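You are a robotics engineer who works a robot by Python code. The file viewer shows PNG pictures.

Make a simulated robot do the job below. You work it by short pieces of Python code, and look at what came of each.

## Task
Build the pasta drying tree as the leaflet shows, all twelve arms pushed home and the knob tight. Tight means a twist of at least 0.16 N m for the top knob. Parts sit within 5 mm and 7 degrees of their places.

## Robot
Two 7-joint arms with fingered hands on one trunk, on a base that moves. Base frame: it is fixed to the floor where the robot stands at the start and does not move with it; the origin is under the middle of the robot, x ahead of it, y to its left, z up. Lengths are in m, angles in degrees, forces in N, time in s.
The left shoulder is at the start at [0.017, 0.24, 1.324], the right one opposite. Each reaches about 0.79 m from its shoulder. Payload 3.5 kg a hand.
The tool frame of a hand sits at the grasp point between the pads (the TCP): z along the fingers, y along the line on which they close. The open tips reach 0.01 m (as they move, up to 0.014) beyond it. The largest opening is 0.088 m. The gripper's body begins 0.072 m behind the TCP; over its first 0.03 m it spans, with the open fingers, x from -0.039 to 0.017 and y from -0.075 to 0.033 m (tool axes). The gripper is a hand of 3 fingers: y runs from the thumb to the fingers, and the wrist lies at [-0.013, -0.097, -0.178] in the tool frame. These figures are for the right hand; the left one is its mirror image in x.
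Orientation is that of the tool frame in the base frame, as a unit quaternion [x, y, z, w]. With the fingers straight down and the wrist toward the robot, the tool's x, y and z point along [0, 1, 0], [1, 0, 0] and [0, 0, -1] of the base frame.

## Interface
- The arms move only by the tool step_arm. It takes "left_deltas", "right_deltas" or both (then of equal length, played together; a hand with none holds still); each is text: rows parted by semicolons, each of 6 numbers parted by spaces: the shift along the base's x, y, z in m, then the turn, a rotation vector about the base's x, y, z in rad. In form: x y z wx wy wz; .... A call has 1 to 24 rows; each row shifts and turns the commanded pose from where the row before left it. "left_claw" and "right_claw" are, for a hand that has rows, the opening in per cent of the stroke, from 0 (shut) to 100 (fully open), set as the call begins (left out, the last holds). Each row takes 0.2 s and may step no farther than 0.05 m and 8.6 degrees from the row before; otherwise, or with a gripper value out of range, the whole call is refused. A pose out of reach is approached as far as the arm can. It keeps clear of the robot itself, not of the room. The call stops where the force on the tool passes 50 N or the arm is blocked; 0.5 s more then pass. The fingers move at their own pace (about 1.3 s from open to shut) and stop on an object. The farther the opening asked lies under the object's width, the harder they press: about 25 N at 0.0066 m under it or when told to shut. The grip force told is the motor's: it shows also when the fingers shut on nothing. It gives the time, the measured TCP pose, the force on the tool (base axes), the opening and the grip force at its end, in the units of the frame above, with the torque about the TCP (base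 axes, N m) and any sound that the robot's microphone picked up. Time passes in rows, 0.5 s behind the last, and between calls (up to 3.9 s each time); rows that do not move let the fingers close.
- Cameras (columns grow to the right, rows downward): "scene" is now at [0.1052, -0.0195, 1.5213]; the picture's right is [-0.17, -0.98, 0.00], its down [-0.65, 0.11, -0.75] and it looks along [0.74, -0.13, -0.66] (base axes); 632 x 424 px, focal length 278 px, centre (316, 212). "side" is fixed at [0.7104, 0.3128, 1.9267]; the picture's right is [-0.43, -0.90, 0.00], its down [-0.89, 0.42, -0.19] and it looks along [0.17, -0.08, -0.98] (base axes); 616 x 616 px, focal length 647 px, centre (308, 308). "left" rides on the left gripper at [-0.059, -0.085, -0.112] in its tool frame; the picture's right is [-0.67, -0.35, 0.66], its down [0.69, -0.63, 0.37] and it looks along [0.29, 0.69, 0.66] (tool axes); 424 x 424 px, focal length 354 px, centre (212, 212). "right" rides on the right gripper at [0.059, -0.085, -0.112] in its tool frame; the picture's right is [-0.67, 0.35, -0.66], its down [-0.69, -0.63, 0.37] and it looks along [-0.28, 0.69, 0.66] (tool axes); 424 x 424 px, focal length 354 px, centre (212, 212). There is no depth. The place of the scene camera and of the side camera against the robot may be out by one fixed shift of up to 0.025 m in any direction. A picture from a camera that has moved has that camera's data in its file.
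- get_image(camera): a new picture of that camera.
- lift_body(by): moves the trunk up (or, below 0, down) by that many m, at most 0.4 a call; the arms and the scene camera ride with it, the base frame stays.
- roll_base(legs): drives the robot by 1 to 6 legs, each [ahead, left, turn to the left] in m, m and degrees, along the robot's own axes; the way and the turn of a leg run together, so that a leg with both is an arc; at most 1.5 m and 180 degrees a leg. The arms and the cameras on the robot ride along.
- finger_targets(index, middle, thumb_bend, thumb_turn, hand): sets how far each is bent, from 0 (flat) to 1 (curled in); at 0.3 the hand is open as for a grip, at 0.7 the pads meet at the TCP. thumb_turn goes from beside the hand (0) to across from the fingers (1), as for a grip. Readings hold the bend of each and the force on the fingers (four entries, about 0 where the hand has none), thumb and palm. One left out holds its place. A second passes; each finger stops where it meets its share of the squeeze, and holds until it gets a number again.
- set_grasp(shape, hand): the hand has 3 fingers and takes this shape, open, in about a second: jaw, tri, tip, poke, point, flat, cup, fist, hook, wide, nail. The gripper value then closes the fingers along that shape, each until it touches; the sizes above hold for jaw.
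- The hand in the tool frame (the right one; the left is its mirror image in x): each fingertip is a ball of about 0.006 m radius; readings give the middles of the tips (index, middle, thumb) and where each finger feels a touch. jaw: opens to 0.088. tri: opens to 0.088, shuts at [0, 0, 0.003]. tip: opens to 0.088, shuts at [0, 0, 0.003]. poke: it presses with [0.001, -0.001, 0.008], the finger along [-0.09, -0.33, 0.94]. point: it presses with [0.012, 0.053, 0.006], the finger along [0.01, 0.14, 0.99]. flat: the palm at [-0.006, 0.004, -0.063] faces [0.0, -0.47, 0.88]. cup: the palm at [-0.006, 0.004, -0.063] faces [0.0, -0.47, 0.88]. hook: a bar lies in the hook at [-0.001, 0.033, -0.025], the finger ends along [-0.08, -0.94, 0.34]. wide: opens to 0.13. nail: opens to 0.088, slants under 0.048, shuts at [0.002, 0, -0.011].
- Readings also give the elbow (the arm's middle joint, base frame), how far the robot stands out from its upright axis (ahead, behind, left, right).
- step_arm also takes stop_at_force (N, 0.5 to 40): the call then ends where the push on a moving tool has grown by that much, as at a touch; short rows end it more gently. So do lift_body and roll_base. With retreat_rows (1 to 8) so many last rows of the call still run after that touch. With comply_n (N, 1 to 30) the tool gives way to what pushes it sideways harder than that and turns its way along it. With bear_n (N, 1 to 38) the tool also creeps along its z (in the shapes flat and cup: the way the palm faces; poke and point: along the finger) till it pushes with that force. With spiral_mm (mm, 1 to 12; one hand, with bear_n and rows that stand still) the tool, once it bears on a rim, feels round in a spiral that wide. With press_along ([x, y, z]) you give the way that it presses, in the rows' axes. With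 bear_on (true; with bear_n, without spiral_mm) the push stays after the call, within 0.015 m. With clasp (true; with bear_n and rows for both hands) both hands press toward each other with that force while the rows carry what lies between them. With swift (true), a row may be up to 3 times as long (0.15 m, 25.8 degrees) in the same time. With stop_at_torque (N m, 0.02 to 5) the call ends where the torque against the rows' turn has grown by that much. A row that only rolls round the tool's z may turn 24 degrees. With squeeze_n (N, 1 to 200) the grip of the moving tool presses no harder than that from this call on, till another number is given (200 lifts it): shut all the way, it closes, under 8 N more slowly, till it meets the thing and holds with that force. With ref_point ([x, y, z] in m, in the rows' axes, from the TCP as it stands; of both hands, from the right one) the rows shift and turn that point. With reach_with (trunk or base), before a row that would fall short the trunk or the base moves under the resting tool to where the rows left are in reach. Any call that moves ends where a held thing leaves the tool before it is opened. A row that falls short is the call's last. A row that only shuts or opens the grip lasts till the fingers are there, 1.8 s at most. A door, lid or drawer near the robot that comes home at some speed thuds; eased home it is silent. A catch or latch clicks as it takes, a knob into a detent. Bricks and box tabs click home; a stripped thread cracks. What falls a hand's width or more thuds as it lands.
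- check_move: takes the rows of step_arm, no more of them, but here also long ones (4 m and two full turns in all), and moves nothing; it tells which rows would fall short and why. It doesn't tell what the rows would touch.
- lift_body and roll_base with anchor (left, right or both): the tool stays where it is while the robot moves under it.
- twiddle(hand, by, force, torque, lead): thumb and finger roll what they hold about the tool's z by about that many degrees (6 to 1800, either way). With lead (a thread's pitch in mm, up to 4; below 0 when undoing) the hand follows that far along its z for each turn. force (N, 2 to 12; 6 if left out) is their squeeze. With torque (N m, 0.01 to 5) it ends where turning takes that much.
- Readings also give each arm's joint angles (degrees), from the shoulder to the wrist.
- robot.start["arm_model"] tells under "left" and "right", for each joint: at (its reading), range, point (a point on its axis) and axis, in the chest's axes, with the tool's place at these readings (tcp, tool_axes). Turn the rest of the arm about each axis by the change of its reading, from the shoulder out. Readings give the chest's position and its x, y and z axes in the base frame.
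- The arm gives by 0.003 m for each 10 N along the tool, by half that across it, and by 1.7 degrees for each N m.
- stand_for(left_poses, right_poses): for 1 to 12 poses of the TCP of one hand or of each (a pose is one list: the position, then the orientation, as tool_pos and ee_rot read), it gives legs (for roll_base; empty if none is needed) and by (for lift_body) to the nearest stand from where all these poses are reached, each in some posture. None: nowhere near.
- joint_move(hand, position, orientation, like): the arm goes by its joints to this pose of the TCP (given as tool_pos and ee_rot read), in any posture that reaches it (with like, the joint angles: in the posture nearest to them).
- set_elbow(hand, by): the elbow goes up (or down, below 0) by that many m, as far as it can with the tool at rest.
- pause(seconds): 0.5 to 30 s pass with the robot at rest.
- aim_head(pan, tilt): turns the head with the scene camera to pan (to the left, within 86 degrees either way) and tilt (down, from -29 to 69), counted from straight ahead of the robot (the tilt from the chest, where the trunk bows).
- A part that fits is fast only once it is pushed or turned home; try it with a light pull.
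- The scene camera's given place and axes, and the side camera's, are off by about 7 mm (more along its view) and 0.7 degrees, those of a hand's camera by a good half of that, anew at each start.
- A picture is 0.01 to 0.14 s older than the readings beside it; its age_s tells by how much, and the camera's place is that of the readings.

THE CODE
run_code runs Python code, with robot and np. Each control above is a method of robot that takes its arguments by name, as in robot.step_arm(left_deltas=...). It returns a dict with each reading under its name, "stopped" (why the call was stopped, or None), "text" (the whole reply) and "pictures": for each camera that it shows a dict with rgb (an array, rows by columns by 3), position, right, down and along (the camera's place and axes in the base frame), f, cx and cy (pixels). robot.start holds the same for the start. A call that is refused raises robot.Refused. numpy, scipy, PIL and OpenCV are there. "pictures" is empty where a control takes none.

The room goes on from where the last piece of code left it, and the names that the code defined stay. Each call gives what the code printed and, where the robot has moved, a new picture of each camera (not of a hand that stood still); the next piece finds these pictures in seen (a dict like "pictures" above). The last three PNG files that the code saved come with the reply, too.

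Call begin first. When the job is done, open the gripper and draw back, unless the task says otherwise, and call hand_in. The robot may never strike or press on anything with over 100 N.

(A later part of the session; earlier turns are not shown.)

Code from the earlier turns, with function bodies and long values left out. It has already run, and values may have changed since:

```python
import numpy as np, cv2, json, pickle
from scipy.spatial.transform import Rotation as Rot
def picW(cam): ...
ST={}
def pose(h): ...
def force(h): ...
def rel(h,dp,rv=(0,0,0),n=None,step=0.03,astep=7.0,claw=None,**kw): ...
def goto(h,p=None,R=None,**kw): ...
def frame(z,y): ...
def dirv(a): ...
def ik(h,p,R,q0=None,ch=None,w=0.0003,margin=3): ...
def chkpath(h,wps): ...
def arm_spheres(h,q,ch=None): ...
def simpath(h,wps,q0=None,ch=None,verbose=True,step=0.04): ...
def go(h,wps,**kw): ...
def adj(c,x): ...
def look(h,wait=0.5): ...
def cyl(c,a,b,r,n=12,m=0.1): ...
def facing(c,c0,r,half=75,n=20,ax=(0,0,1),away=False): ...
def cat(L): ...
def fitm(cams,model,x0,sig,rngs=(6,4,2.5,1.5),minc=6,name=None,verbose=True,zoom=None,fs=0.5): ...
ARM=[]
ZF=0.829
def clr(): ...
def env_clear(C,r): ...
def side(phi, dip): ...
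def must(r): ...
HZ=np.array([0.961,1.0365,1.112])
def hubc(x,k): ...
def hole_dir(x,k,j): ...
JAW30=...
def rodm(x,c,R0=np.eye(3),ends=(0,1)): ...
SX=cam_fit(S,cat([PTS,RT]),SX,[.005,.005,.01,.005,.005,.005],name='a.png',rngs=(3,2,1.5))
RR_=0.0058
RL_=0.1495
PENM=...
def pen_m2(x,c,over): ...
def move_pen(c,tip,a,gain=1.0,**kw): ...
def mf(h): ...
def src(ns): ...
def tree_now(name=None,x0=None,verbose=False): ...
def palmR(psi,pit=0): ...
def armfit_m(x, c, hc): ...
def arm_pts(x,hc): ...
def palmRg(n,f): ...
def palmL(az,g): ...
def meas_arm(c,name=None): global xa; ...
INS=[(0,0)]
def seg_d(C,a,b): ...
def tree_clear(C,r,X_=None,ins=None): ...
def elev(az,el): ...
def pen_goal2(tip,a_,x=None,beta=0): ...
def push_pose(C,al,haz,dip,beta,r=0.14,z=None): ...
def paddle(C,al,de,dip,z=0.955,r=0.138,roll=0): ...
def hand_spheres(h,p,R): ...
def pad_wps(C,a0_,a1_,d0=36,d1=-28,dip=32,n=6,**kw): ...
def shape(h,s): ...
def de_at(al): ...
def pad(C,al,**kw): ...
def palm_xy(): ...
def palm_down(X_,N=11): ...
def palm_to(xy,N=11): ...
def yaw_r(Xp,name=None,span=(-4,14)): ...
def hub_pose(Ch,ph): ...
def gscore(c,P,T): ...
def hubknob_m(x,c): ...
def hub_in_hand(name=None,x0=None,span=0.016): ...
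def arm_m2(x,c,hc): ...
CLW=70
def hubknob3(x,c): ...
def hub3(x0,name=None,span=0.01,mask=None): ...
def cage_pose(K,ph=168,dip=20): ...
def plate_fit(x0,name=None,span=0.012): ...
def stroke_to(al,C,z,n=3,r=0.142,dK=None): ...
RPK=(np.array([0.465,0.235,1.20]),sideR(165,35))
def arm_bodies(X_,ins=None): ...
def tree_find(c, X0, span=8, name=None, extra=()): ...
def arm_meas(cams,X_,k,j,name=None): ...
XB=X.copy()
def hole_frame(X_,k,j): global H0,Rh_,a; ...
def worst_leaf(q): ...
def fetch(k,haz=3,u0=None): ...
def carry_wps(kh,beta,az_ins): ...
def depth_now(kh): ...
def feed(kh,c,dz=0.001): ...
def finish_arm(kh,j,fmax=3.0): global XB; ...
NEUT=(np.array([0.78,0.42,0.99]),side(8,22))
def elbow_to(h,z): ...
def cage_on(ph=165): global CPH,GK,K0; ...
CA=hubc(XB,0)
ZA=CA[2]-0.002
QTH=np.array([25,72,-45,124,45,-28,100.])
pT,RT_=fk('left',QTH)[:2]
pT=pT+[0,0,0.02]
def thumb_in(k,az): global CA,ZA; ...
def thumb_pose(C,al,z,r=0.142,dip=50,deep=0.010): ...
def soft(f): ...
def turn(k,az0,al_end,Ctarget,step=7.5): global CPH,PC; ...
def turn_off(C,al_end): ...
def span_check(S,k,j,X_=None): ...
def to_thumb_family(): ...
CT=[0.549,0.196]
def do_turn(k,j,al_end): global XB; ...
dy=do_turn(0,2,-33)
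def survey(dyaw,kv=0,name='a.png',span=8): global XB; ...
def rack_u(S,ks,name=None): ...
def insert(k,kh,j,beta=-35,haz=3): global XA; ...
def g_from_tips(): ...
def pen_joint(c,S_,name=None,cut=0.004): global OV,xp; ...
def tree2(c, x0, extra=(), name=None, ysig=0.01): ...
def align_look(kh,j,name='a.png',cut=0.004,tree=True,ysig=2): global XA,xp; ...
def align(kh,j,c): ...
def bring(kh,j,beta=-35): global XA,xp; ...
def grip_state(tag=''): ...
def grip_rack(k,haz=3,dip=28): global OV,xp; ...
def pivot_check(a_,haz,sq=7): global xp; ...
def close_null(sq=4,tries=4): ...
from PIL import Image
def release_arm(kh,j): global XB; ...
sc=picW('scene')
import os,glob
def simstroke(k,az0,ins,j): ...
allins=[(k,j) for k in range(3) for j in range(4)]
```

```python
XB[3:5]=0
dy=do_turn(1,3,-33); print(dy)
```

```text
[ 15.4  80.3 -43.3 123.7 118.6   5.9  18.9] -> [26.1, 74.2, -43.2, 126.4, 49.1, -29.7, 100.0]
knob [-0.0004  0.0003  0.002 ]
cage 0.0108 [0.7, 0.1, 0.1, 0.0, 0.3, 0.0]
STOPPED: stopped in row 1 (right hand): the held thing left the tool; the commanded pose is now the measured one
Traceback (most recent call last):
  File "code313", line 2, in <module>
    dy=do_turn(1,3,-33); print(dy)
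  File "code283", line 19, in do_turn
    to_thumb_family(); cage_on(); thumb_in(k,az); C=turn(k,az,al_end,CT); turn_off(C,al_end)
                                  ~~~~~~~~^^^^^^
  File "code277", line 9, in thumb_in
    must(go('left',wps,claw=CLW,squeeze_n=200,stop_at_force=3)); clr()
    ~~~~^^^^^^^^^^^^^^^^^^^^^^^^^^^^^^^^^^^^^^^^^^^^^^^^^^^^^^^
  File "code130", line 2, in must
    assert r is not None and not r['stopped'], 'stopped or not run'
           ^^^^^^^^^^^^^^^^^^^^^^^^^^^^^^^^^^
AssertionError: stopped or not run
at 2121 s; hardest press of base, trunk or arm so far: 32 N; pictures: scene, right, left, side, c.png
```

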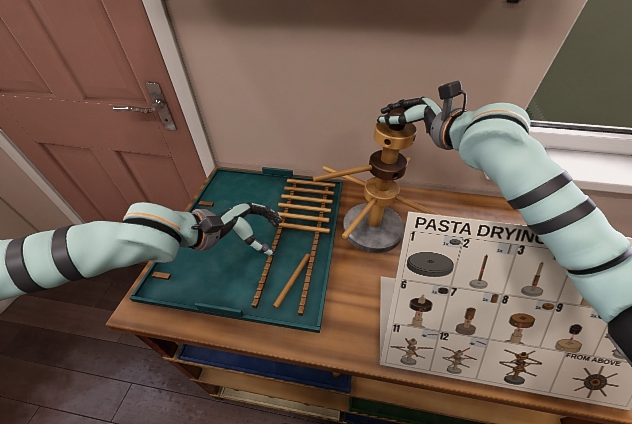

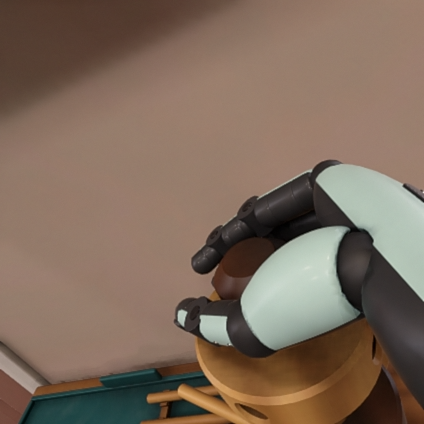

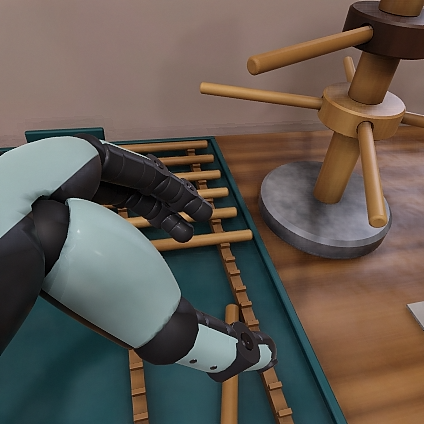

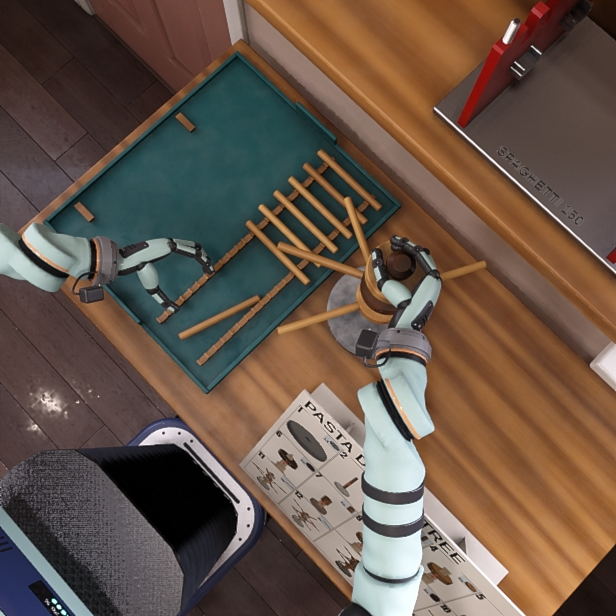

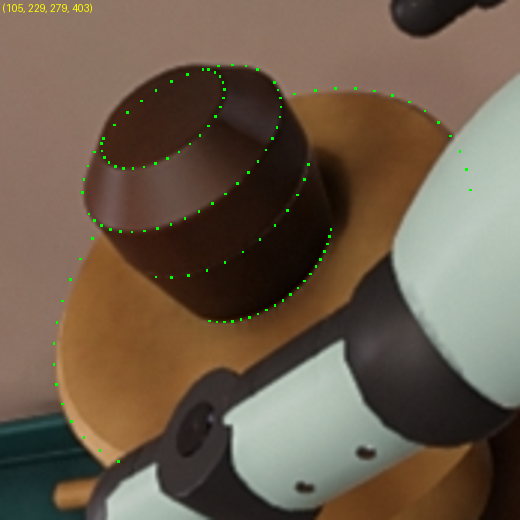

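```python
def thumb_in(k,az):
    global CA,ZA
    CA=hubc(XB,k); ZA=CA[2]-0.002; pa,Rp=thumb_pose(CA,az+4,ZA,r=0.146)
    p0,R0=pose('left')
    wps=[(np.r_[p0[0]+0.015,p0[1],pa[2]+0.06],R0),(np.r_[pa[:2]+[0.08,0.04],pa[2]+0.07],Rp),(pa+[0.012,0.008,0.04],Rp)]
    t=chkpath('left',wps+[(pa,Rp)]); assert 'every row' in t,t
    for w in wps: soft(lambda: go('left',[w],claw=CLW,squeeze_n=200,stop_at_force=3))
    clr()
    soft(lambda: go('left',[(pa,Rp)],stop_at_force=2,step=0.008)); print(ST['left_finger forces'],ST['left_joint angles'])
k,j=1,3
d=hole_dir(XB,k,j); az=np.degrees(np.arctan2(d[1],d[0]))+0.5
thumb_in(k,az)
```

```text
left {'counter': 0.221, 'wall': 0.224, 'shelf': 0.207, 'leaf': 0.164, 'tray': 0.187, 'post': 0.082} elbow [0.99 0.54 1.17]
right {'counter': 0.207, 'wall': 0.16, 'shelf': 0.161, 'leaf': 0.025, 'tray': 0.284, 'post': -0.006} elbow [0.26 0.53 1.09]
[0.0, 0.0, 0.0, 0.0, 0.1, 0.0] [61.5, 47.4, -54.2, 100.4, 60.1, -76.7, 135.5]
at 2137 s; hardest press of base, trunk or arm so far: 32 N; pictures: scene, left, side
```

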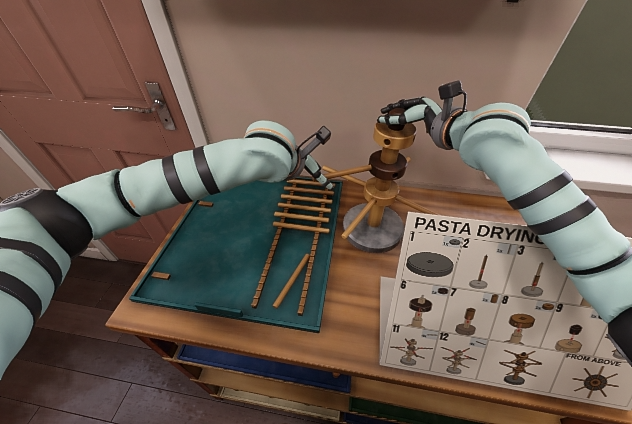

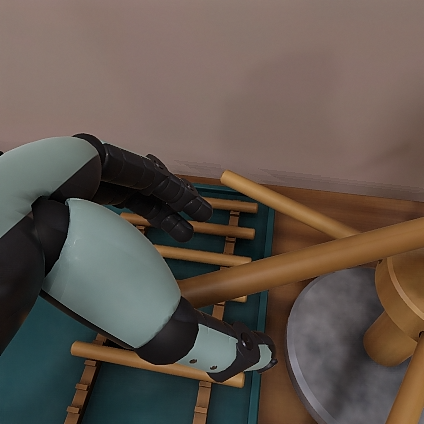

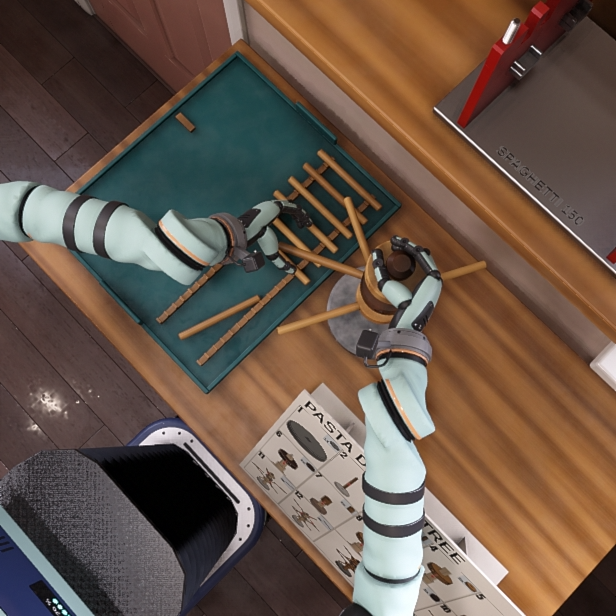

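```python
S_before=picW('side')
C=turn(k,az,-33,CT); turn_off(C,-33); dy=-33+6.5-az; print(dy)
```

```text
plate [0.5501 0.1923] shift [-0.0011  0.0037]
21 L [-0.   0.2  0.1] 0.0 R [-0.3 -0.  -0.1] [0.  0.  0.1 0.1] plate [0.5505 0.1917] q4 93.9
14 L [ 0.4  1.  -0.2] 1.1 R [-0.   0.   0.1] [0.1 0.1 0.  0.1] plate [0.5502 0.1926] q4 87.8
7 L [1.  4.4 0.1] 4.7 R [-0.4 -1.1  0.4] [1.3 0.3 0.  0. ] plate [0.5527 0.1907] q4 82.1
1 L [ 0.8  5.2 -0.8] 5.3 R [-0.2 -2.7  0.3] [2.5 1.2 0.1 0. ] plate [0.5528 0.1803] q4 75.4
-6 L [-0.9  5.5 -0.1] 5.8 R [-0.7 -4.3  0.1] [2.9 2.4 0.6 0. ] plate [0.5508 0.1879] q4 66.8
-13 L [ 0.5  5.8 -0.3] 5.7 R [-1.6 -3.3  0.7] [2.  1.3 0.  0.1] plate [0.5517 0.1926] q4 60.2
-20 L [1.2 6.4 0.3] 6.2 R [-0.4 -3.9  2.8] [4.3 0.5 0.  0. ] plate [0.553  0.1918] q4 55.2
-26 L [0.5 6.9 0. ] 6.6 R [-0.2 -5.1  2. ] [4.5 1.2 0.4 0. ] plate [0.5507 0.1902] q4 49.5
-33 L [ 1.   6.7 -0.3] 6.6 R [-1.1 -4.3  1.7] [4.1 1.4 0.  0.1] plate [0.5497 0.1918] q4 42.8
-51.192374378701544
at 2171 s; hardest press of base, trunk or arm so far: 32 N; pictures: scene, right, left, side
```

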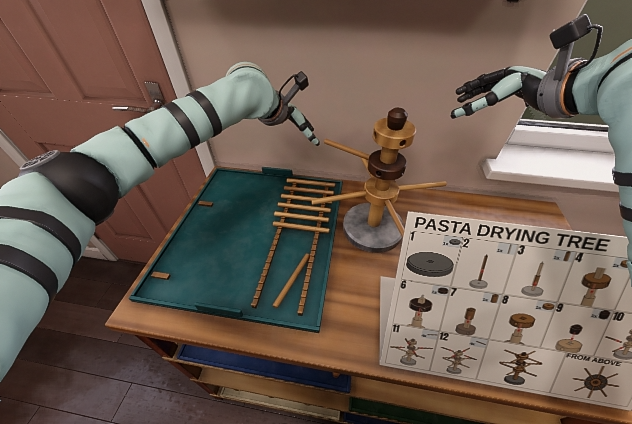

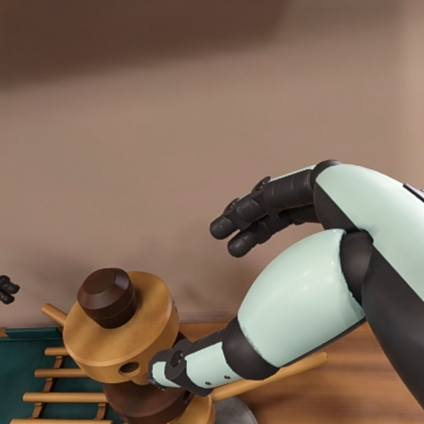

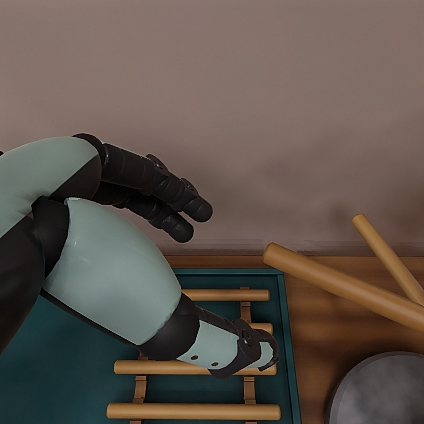

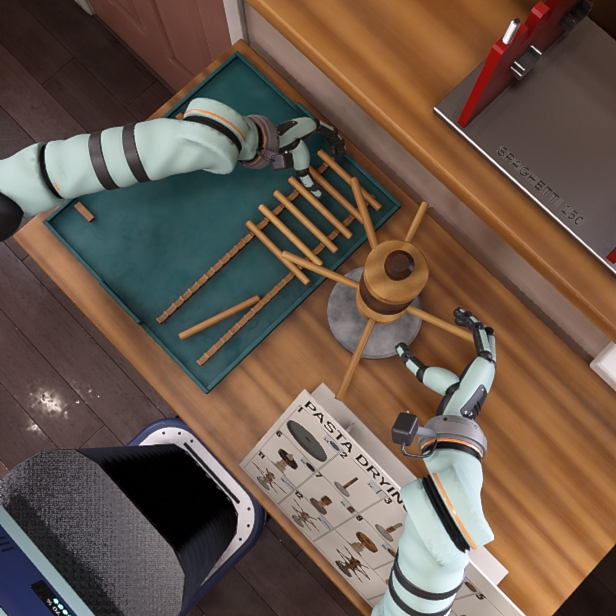

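```python
c,S=survey(dy,1)
print(XB)
for k_,j_ in INS: arm_meas([S],XB,k_,j_)
```

```text
fit [   0.5505    0.191    -0.0009   -0.0024    0.0003 -246.1463] sd [0.0005 0.0004 0.0002 0.0027 0.0025 0.3831] n 153 med|r| 0.23 inl 0.84
plate [0.5496 0.1917] yaw guess -252.0
[   0.5505    0.191    -0.0009   -0.0024    0.0003 -246.1463]
arm 0 0 az-hole -1.6 el -2.4 r 0.1664
arm 0 1 az-hole -2.9 el -2.3 r 0.1606
arm 0 2 az-hole -2.9 el -2.3 r 0.1629
arm 0 3 az-hole -2.1 el -2.3 r 0.1644
arm 1 3 az-hole -5.9 el -2.1 r 0.1644
at 2181 s; hardest press of base, trunk or arm so far: 32 N; pictures: scene, left, side, a.png
```

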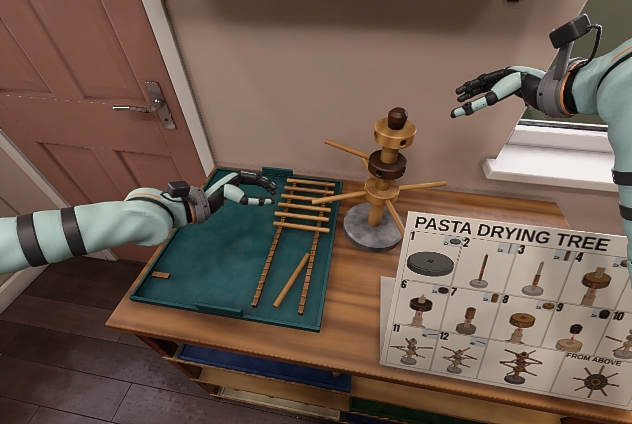

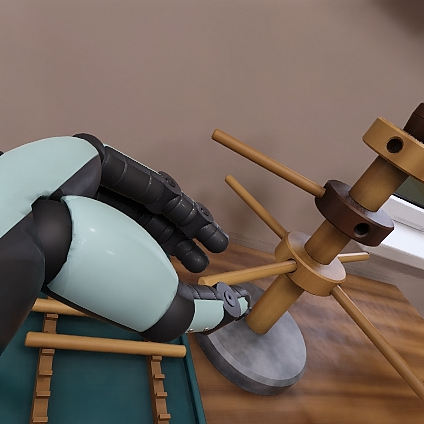

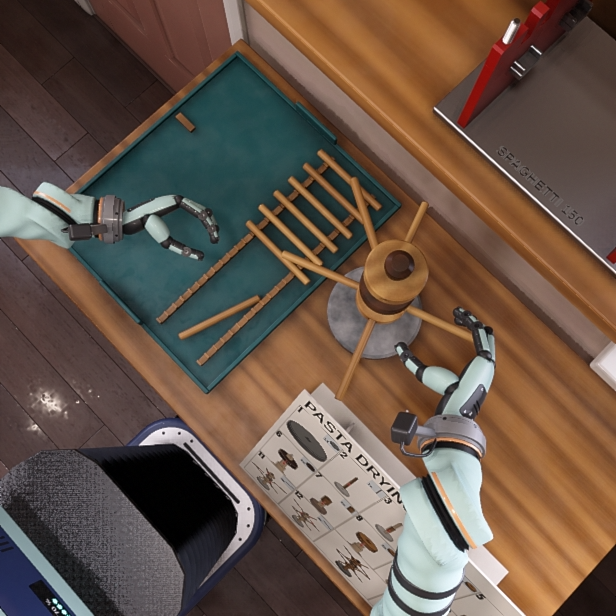

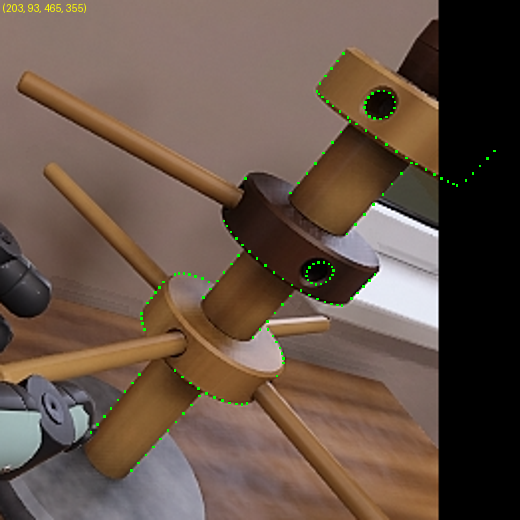

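```python
XB[5]=-249.5
src(['rodm','rodR','fitm','go','rel','goto','jmove','shape'])
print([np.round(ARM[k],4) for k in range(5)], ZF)
def flat_m(x,c,z=0.834):
    a_=dirv(x[2]); m=np.array([x[0],x[1],z]); t=m-a_*RL_/2; e=m+a_*RL_/2
    return cat([cyl(c,t+a_*0.004,e-a_*0.004,RR_-0.0003,24,0.02),facing(c,t+a_*0.0005,0.0045,45,7,a_),facing(c,t+a_*0.0005,0.0045,45,7,a_,away=True),facing(c,e-a_*0.0005,0.0045,45,7,a_),facing(c,e-a_*0.0005,0.0045,45,7,a_,away=True)])
best=(-1,None)
for du in np.arange(-0.012,0.0121,0.002):
  for dv in np.arange(-0.012,0.0121,0.003):
    for az_ in np.arange(62,79,2.):
        x=[0.73+du,0.38+dv,az_]; s=gscore(S,*flat_m(x,S))
        if s>best[0]: best=(s,x)
x4=fitm([S],flat_m,best[1],[.005,.005,3],rngs=(3,2,1.5),name='a.png'); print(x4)
```

```text
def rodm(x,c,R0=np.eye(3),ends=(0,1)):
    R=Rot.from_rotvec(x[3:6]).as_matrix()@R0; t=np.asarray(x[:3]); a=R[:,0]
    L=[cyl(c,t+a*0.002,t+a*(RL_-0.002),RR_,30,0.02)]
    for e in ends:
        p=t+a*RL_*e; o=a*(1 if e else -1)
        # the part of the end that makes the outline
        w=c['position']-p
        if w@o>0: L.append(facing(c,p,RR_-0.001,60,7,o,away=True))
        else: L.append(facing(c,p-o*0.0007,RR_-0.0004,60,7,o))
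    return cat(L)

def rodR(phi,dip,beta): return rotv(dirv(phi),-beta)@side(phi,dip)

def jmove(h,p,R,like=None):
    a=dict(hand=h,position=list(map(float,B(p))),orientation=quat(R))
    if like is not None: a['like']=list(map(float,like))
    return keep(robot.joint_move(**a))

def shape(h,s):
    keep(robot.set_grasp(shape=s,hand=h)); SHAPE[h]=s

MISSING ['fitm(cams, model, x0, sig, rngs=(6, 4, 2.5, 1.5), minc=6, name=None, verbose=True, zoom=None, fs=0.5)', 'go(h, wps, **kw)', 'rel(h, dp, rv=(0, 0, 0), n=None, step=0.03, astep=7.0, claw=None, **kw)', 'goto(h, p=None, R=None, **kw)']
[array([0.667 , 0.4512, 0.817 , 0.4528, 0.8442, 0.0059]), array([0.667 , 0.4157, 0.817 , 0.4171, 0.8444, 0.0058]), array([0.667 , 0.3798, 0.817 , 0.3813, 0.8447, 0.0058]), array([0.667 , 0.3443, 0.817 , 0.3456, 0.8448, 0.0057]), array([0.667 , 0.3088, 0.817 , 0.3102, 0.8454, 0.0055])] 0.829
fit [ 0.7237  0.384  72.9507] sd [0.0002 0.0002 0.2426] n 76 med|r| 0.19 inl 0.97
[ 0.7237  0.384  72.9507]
at 2181 s; hardest press of base, trunk or arm so far: 32 N; pictures: a.png
```

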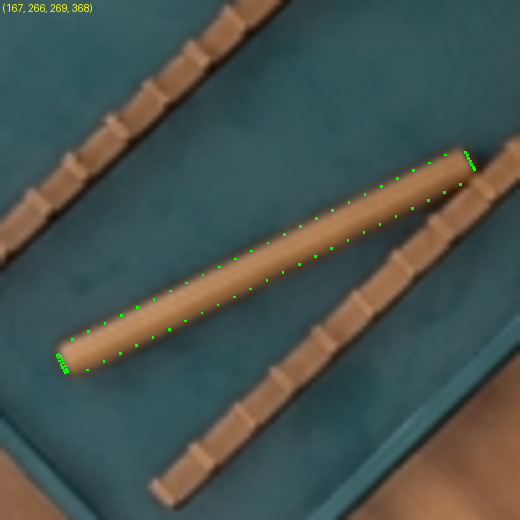

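```python
m4=np.r_[x4[:2],0.834]; a4=dirv(x4[2]); g4=m4+a4*0.015
print(ST['left_joint angles'],pose('left')[0])
for ph in (73,-107):
    R4=side(ph,88); pn=np.array([0.757 if ph>0 else 0.727,0.3805,0.8437]); Rn=side(0.55,88)
    wps=[(np.array([0.79,0.40,0.98]),side(8 if ph>0 else -20,60)),(g4+[0.01,0,0.09],side(ph*0.6,80)),(g4+[0,0,0.05],R4),(g4+[0,0,0.003],R4),(g4+[0,0,0.03],R4),(pn+[0,0,0.02],Rn),(pn,Rn)]
    print(ph,chkpath('left',wps)[:600])
    simpath('left',wps)
```

```text
[37.3, 76.9, -53.4, 112.8, 70.9, 4.5, 81.2] [0.7658 0.3364 1.0448]
73 left hand would fall short: row 3 (row 3: joint 6, 7 at its end (1 is at the shoulder); short by 0.03 m and 23.0 degrees; another posture of the arm reaches the last pose; with reach_with the robot looks for a place from which the rows are in reach)
left fingertips at the last pose, as now bent (base frame): [[0.99, 0.363, 0.841], [1.003, 0.367, 0.842], [0.984, 0.394, 0.842]]
   [0.79 0.4  0.98] [ 34.  78. -45. 131.  55. -54. 106.] err 0.000 0.0 {'counter': 0.147, 'wall': 0.328, 'shelf': 0.346, 'leaf': 0.24, 'tray': 0.113, 'post': 0.193} elbow [1.1  0.68 1.17]
   [0.738 0.398 0.924] [  44.   41.  -55.  122.   75. -143.  169.] err 0.000 0.1 {'counter': 0.092, 'wall': 0.372, 'shelf': 0.37, 'leaf': 0.104, 'tray': 0.058, 'post': 0.168} elbow [0.97 0.59 1.05]
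   [0.728 0.398 0.884] [  23.   -8.  -19.  100.   28. -161.  151.] err 0.000 0.0 {'counter': 0.052, 'wall': 0.375, 'shelf': 0.365, 'leaf': 0.072, 'tray': 0.018, 'post': 0.099} elbow [0.76 0.68 0.95]
   [0.728 0.398 0.837] [  22.   -2.  -25.   94.   29. -151.  153.] err 0.000 0.0 {'counter': 0.005, 'wall': 0.375, 'shelf': 0.403, 'leaf': 0.064, 'tray': -0.016, 'post': 0.099} elbow [0.79 0.68 0.94]
   [0.728 0.398 0.864] [  22.   -6.  -21.   98.   28. -157.  152.] err 0.000 0.0 {'counter': 0.032, 'wall': 0.375, 'shelf': 0.381, 'leaf': 0.068, 'tray': -0.002, 'post': 0.099} elbow [0.77 0.68 0.94]
   [0.757 0.38  0.864] [ 28.  43. -42. 116.  45. -91.  86.] err 0.000 0.0 {'counter': 0.032, 'wall': 0.349, 'shelf': 0.389, 'leaf': 0.084, 'tray': -0.002, 'post': 0.117} elbow [1.   0.65 1.02]
   [0.757 0.38  0.844] [ 27.  42. -44. 113.  42. -88.  85.] err 0.000 0.0 {'counter': 0.012, 'wall': 0.349, 'shelf': 0.417, 'leaf': 0.151, 'tray': -0.016, 'post': 0.169} elbow [1.   0.66 1.01]
-107 every row is in reach
left fingertips at the last pose, as now bent (base frame): [[0.961, 0.353, 0.841], [0.975, 0.358, 0.842], [0.956, 0.384, 0.842]]
   [0.79 0.4  0.98] [ 106.   79. -134.  117.   31.    4.  100.] err 0.000 0.0 {'counter': 0.147, 'wall': 0.322, 'shelf': 0.323, 'leaf': 0.243, 'tray': 0.113, 'post': 0.184} elbow [1.05 0.61 1.33]
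   [0.738 0.398 0.924] [ 107.   56. -137.  105.   10.   17.   83.] err 0.000 0.0 {'counter': 0.092, 'wall': 0.363, 'shelf': 0.279, 'leaf': 0.167, 'tray': 0.058, 'post': 0.146} elbow [0.97 0.53 1.33]
   [0.728 0.398 0.884] [ 100.   45. -134.   89.  -13.   43.   54.] err 0.000 0.0 {'counter': 0.052, 'wall': 0.327, 'shelf': 0.268, 'leaf': 0.149, 'tray': 0.018, 'post': 0.148} elbow [0.92 0.5  1.28]
   [0.728 0.398 0.837] [  93.   41. -132.   82.  -13.   42.   52.] err 0.000 0.0 {'counter': 0.005, 'wall': 0.327, 'shelf': 0.282, 'leaf': 0.157, 'tray': -0.016, 'post': 0.157} elbow [0.92 0.49 1.24]
   [0.728 0.398 0.864] [  97.   43. -133.   86.  -13.   43.   53.] err 0.000 0.0 {'counter': 0.032, 'wall': 0.327, 'shelf': 0.275, 'leaf': 0.152, 'tray': -0.002, 'post': 0.157} elbow [0.92 0.49 1.27]
   [0.727 0.38  0.864] [  84.   50. -112.  115.   45.  -69.  134.] err 0.000 0.0 {'counter': 0.032, 'wall': 0.344, 'shelf': 0.279, 'leaf': 0.123, 'tray': -0.002, 'post': 0.131} elbow [0.97 0.51 1.22]
   [0.727 0.38  0.844] [  81.   49. -112.  112.   42.  -68.  135.] err 0.000 0.0 {'counter': 0.012, 'wall': 0.349, 'shelf': 0.318, 'leaf': 0.121, 'tray': -0.016, 'post': 0.143} elbow [0.96 0.51 1.21]
at 2181 s; hardest press of base, trunk or arm so far: 32 N; pictures: scene, side
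```

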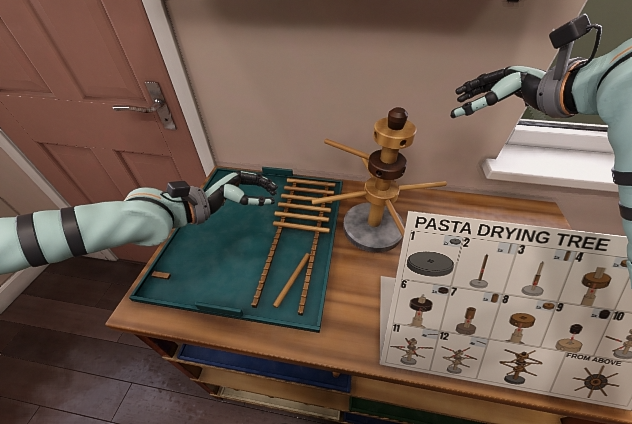

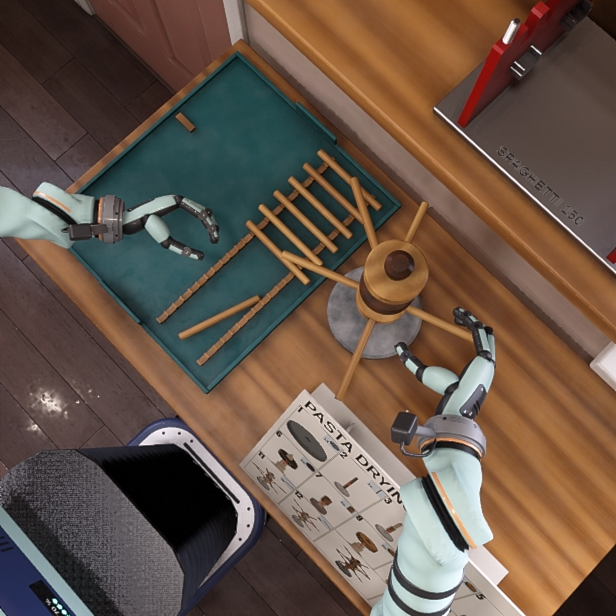

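```python
g4=m4+a4*0.02; R4=side(x4[2]-180,89)
wps=[(np.array([0.79,0.40,0.98]),side(-20,60)),(g4+[0.01,0,0.09],side(-64,80)),(g4+[0,0,0.035],R4)]
must(go('left',wps,claw=25,squeeze_n=200,stop_at_force=3)); clr(); print(ST['left_joint angles'])
c=look('left'); c['mask']=JAW30
x4b=fitm([c],flat_m,x4,[.005,.005,3],rngs=(8,5,3,2,1.5),name='a.png'); print(x4b-x4)
```

```text
left {'counter': 0.04, 'wall': 0.335, 'shelf': 0.278, 'leaf': 0.151, 'tray': 0.006, 'post': 0.164} elbow [0.93 0.5  1.27]
right {'counter': 0.205, 'wall': 0.21, 'shelf': 0.133, 'leaf': 0.08, 'tray': 0.376, 'post': 0.069} elbow [0.23 0.54 1.09]
[97.1, 46.2, -131.2, 89.5, -15.5, 40.5, 55.5]
fit [ 0.7248  0.3854 72.9097] sd [0.0001 0.0001 0.0753] n 54 med|r| 0.16 inl 0.74
[ 0.0011  0.0015 -0.041 ]
at 2191 s; hardest press of base, trunk or arm so far: 32 N; pictures: scene, left, side, a.png
```

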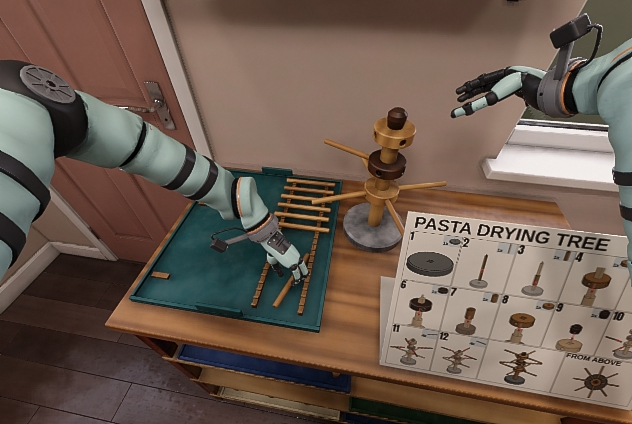

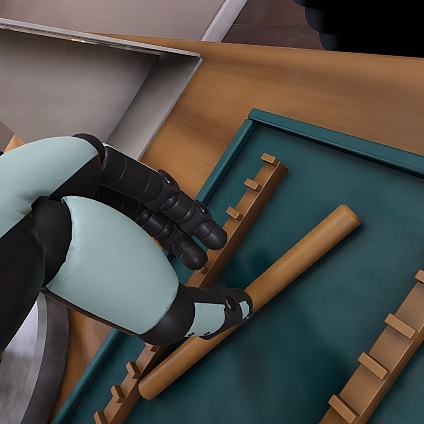

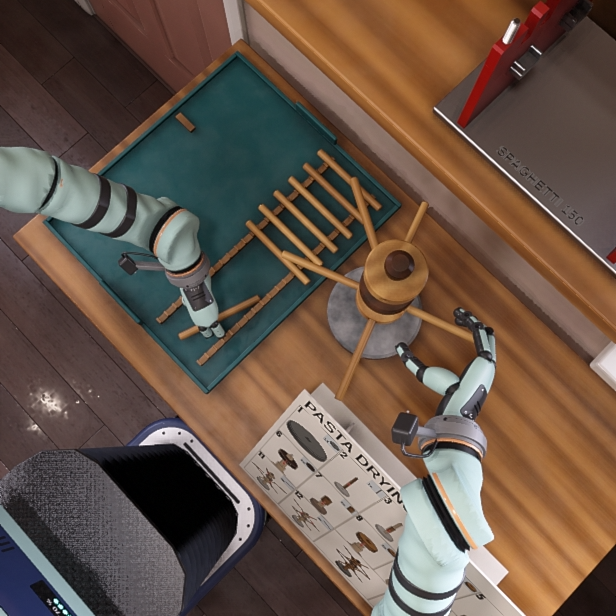

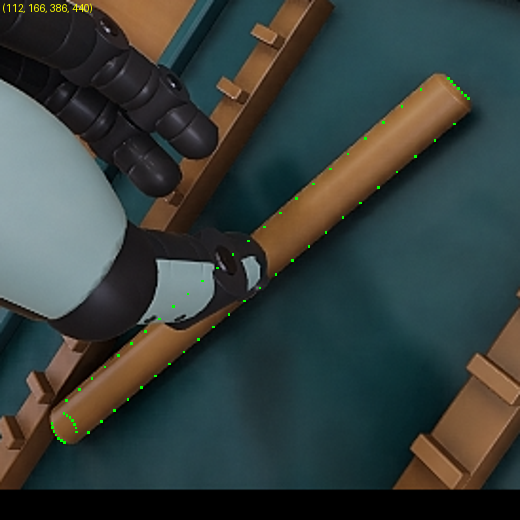

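```python
m4=np.r_[x4b[:2],0.834]; g4=m4+a4*0.02
print(np.array(ST['left_fingertips']).round(4))
must(goto('left',g4+[0,0,0.012],R4,n=4,stop_at_force=2))
r=rel('left',[0,0,-0.014],n=10,stop_at_force=1.5); print(pose('left')[0],force('left'),ST['left_finger forces'],ST.get('left_touch'))
```

```text
[[-0.0043  0.0172  0.0038]
 [ 0.0086  0.0171  0.0022]
 [-0.0001 -0.0181  0.0028]]
STOPPED: stopped in row 4 (left hand): the force on the tool changed by as much as was asked; the commanded pose now li
[0.7301 0.404  0.8421] [0.791  0.1558 0.9   ] [0.0, 0.4, 0.1, 0.0, 0.1, 0.0] [None, [0.0072, 0.0343, -0.0012], None]
at 2194 s; hardest press of base, trunk or arm so far: 32 N; pictures: scene, left, side
```

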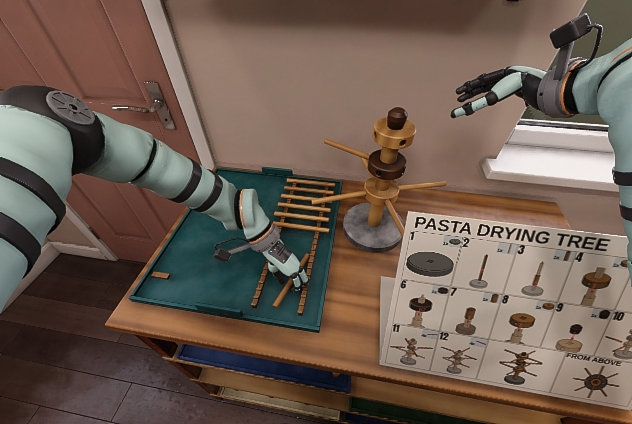

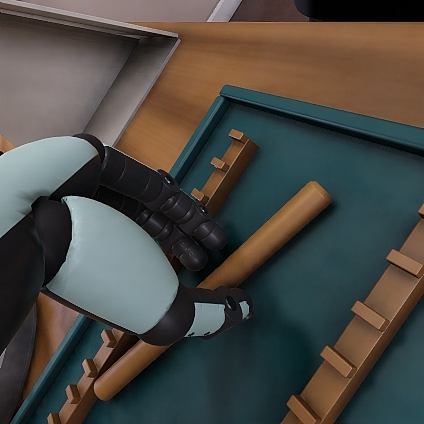

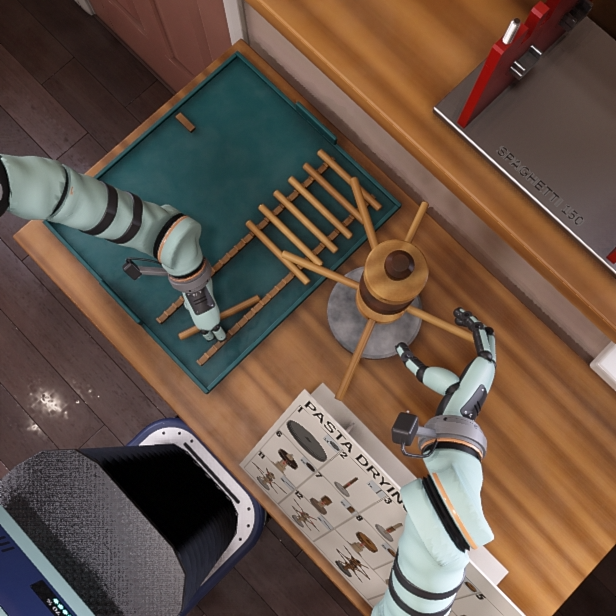

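```python
must(rel('left',[0,0,0.003],n=2,claw=21))
g4=m4+a4*0.033
must(goto('left',g4+[0,0,0.011],R4,n=4,stop_at_force=2))
r=rel('left',[0,0,-0.012],n=10,stop_at_force=1.5); print(pose('left')[0],force('left'),ST['left_finger forces'],ST.get('left_touch'),ST['left_fingertips'])
```

```text
STOPPED: stopped in row 7 (left hand): the force on the tool changed by as much as was asked; the commanded pose now li
[0.7343 0.4164 0.8374] [ 0.2205 -0.2852  0.6   ] [1.3, 0.0, 0.0, 0.1, 0.1, 0.1] [[-0.0082, 0.0156, 0.0098], None, None] [[-0.0051, 0.0155, 0.0029], [0.0087, 0.0147, 0.003], [0.0, -0.0157, 0.0024]]
at 2198 s; hardest press of base, trunk or arm so far: 32 N; pictures: scene, left, side
```

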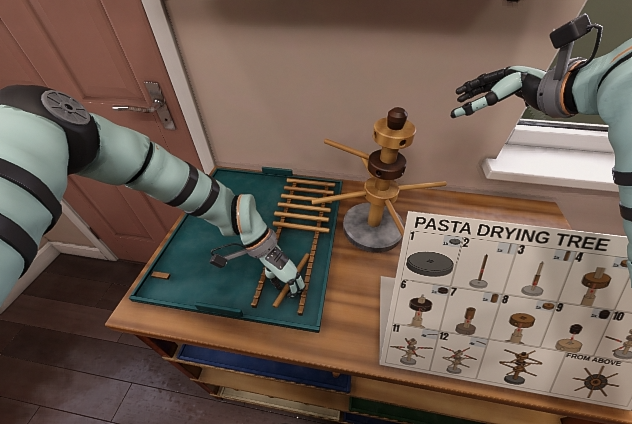

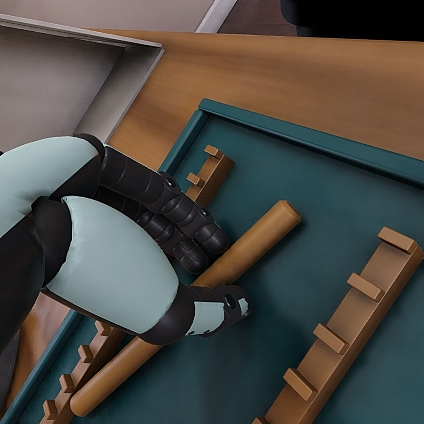

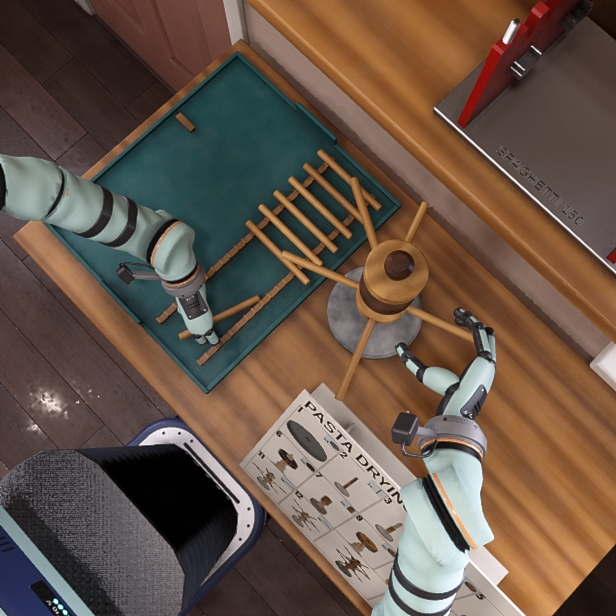

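```python
must(rel('left',[0,0,0],n=7,claw=0,squeeze_n=5)); grip_state('closed'); print(ST.get('left_touch'),force('left'))
must(rel('left',[0,0,0.010],n=5)); grip_state('lifted'); print(ST.get('left_touch'),force('left'))
```

```text
closed open 0.0051 f [3.5 1.8 5.6] g [ 0.0006 -0.0017] tips [[-4.7, 7.7], [9.6, 7.9], [0.0, -13.3]]
[[-0.0056, 0.0044, 0.004], [0.0097, 0.0043, 0.0043], [0.0002, -0.0085, 0.0047]] [-0.8202  0.6981  1.1   ]
lifted open 0.0052 f [3.4 1.7 5.1] g [ 0.0009 -0.0018] tips [[-4.9, 7.1], [9.6, 7.9], [0.0, -13.3]]
[[-0.0051, 0.0037, 0.0044], [0.0097, 0.0038, 0.0041], [0.0004, -0.0081, 0.0037]] [-0.9469  0.6352 -1.3   ]
at 2201 s; hardest press of base, trunk or arm so far: 32 N; pictures: scene, left, side
```

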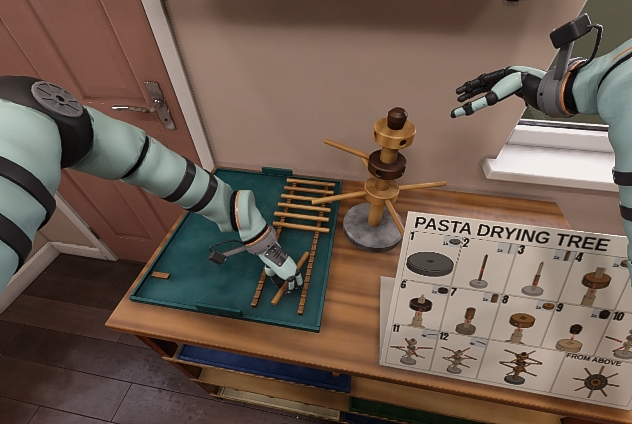

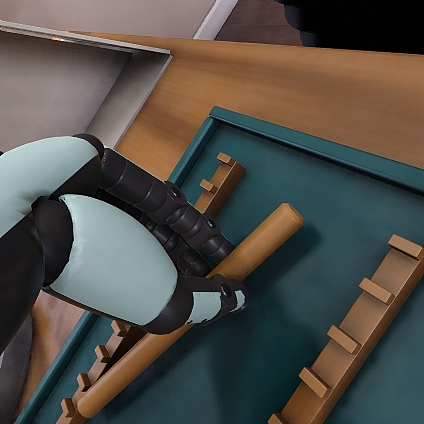

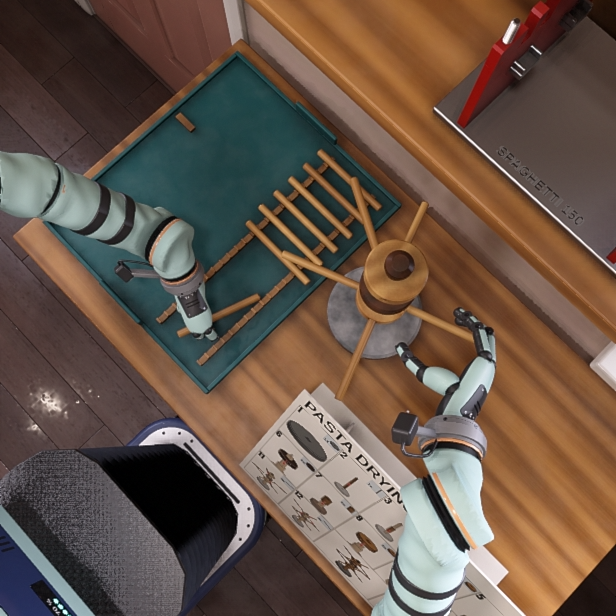

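```python
def rod_in_hand(c,t0,a0,name=None):
    R0=frame(np.array([0,0,1.]),np.cross([0,0,1.],a0)); R0=np.c_[a0,np.cross([0,0,1.],a0)/np.linalg.norm(np.cross([0,0,1.],a0)),np.cross(a0,np.cross([0,0,1.],a0)/np.linalg.norm(np.cross([0,0,1.],a0)))]
    S=adj(picW('side'),SX); S.pop('mask',None); c['mask']=PENM
    x=fitm([c,S],lambda x,c_: rodm(x,c_,R0),np.r_[t0,0,0,0],[.002,.002,.002,.001,.03,.03],rngs=(5,3,2,1.5),name=name,verbose=False)
    return x[:3],(Rot.from_rotvec(x[3:]).as_matrix()@R0)[:,0]
p,R=pose('left')
# near end (gripped side) becomes the tip
t_tool=R.T@(m4+a4*RL_/2+[0,0,0.010]-p); a_tool=R.T@(-a4)
must(rel('left',[0,0,0.022],n=4))
Rn=side(0.55,89); tipg=np.array([0.677,0.380,0.8437]); pn=tipg-Rn@t_tool; print(t_tool,a_tool,pn)
wps=[(np.r_[pn[:2],0.872],Rn)]
print(chkpath('left',wps+[(pn,Rn)]))
must(go('left',wps,astep=4,stop_at_force=3)); grip_state(); clr()
must(rel('left',[0,0,-0.010],n=3,stop_at_force=2))
c=look('left'); t,a_=rod_in_hand(c,c['tp']+c['tR']@t_tool,c['tR']@a_tool,'a.png'); print(t,a_,t+a_*RL_)
```

```text
[-0.0425  0.0015  0.0045] [ 0.9998 -0.0045 -0.0211] [0.7195 0.3819 0.8475]
every row is in reach
left fingertips at the last pose, as now bent (base frame): [[0.951, 0.36, 0.843], [0.965, 0.364, 0.844], [0.949, 0.381, 0.844]]
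 open 0.0057 f [3.8 2.3 5.7] g [ 0.0006 -0.0007] tips [[-4.9, 8.2], [9.9, 8.4], [1.1, -12.2]]
left {'counter': 0.043, 'wall': 0.351, 'shelf': 0.301, 'leaf': 0.116, 'tray': 0.009, 'post': 0.138} elbow [0.95 0.51 1.24]
right {'counter': 0.205, 'wall': 0.21, 'shelf': 0.133, 'leaf': 0.08, 'tray': 0.376, 'post': 0.069} elbow [0.23 0.54 1.09]
[0.6777 0.3817 0.8554] [0.9961 0.0245 0.085 ] [0.8266 0.3853 0.8681]
at 2210 s; hardest press of base, trunk or arm so far: 32 N; pictures: scene, left, side, a.png
```

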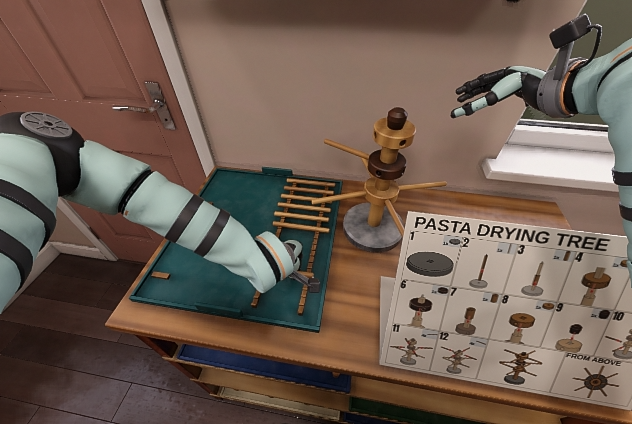

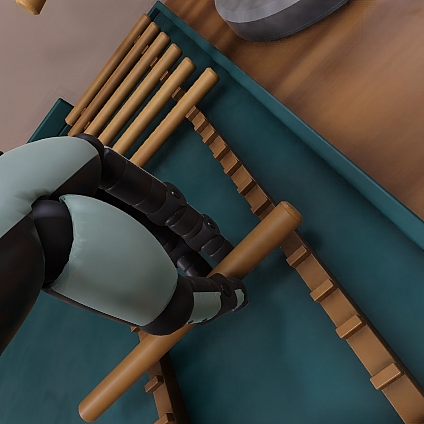

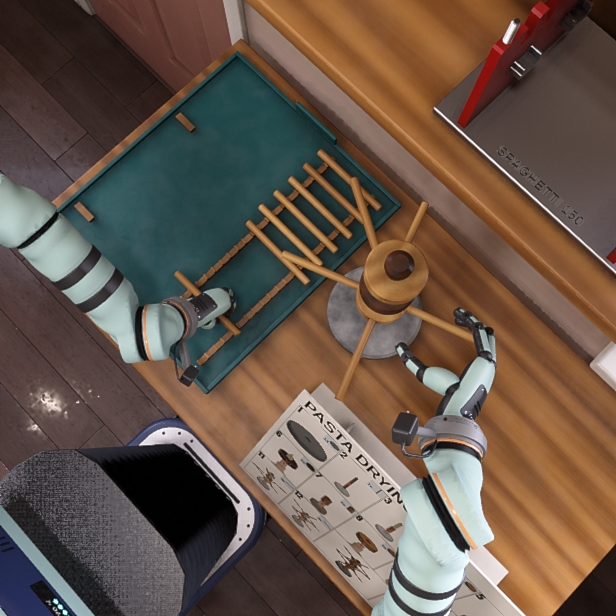

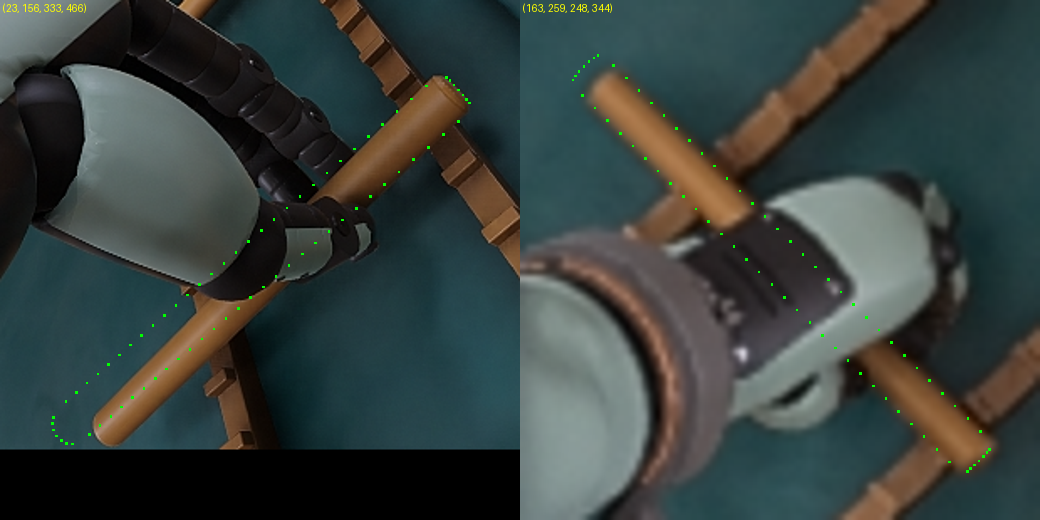

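```python
S=adj(picW('side'),SX); S.pop('mask',None); c.pop('sm',None)
gp=c['tp']+c['tR']@np.array([0,-0.001,0.004])
def md(x,c_):
    a0=elev(x[3],x[4]); y=np.cross([0,0,1.],a0); y/=np.linalg.norm(y); return rodm(np.r_[np.array(x[:3])-a0*0.0425,0,0,0],c_,np.c_[a0,y,np.cross(a0,y)])
print(elev(0,10))
best=(-1,None)
for az_ in np.arange(-4,5,1.):
  for el in np.arange(-6,6.1,1.):
    for dv in (-0.002,0,0.002):
      for du in (-0.002,0,0.002):
        x=np.r_[gp+[du,dv,0],az_,el]; s=gscore(c,*md(x,c))+gscore(S,*md(x,S))
        if s>best[0]: best=(s,x)
x=fitm([c,S],md,best[1],[.002,.002,.002,2,2],rngs=(4,3,2,1.5),name='a.png'); a_=elev(x[3],x[4]); t=x[:3]-a_*0.0425; print(t,t+a_*RL_)
```

```text
[0.9848 0.     0.1736]
fit [ 0.7206  0.3819  0.8548  2.051  -0.3701] sd [0.0001 0.0004 0.0005 0.2051 0.254 ] n 124 med|r| 0.44 inl 0.73
[0.6781 0.3804 0.8551] [0.8275 0.3857 0.8541]
at 2210 s; hardest press of base, trunk or arm so far: 32 N; pictures: a.png
```

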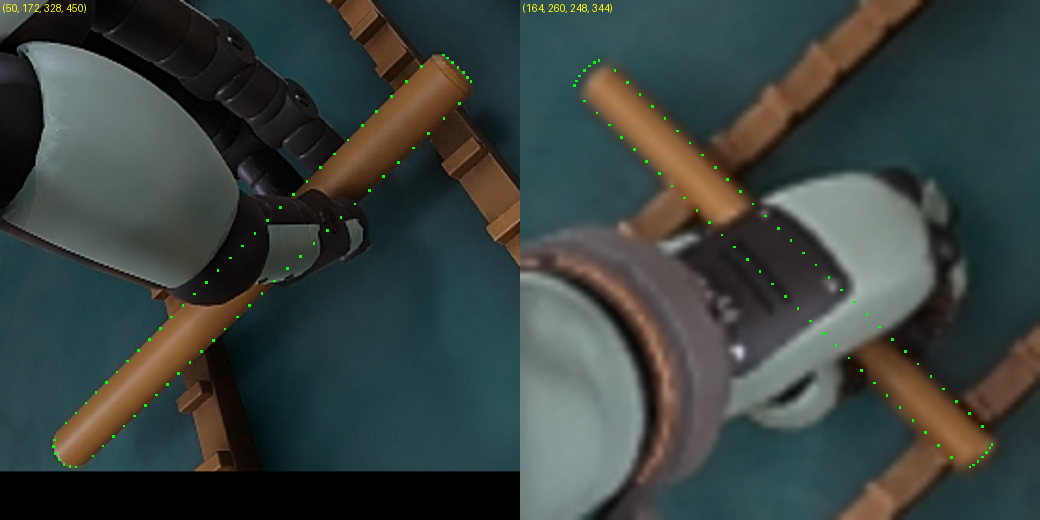

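```python
p,R=pose('left')
must(rel('left',[0,0.3800-t[1],-0.003],np.radians([0,0,0.55-x[3]]),n=3,ref_point=t-p,stop_at_force=2))
r=rel('left',[0,0,-0.0105],n=10,stop_at_force=1.2); print(pose('left')[0],force('left'),'dz',pose('left')[0][2]-p[2]); grip_state()
```

```text
STOPPED: stopped in row 10 (left hand): the force on the tool changed by as much as was asked; the commanded pose now l
[0.7203 0.3806 0.8496] [ 1.233  -0.0984  0.6   ] dz -0.012599999999999945
 open 0.005 f [3.7 1.8 5.2] g [ 0.0003 -0.0007] tips [[-4.9, 8.2], [10.0, 7.7], [-0.4, -11.8]]
at 2214 s; hardest press of base, trunk or arm so far: 32 N; pictures: scene, left, side
```

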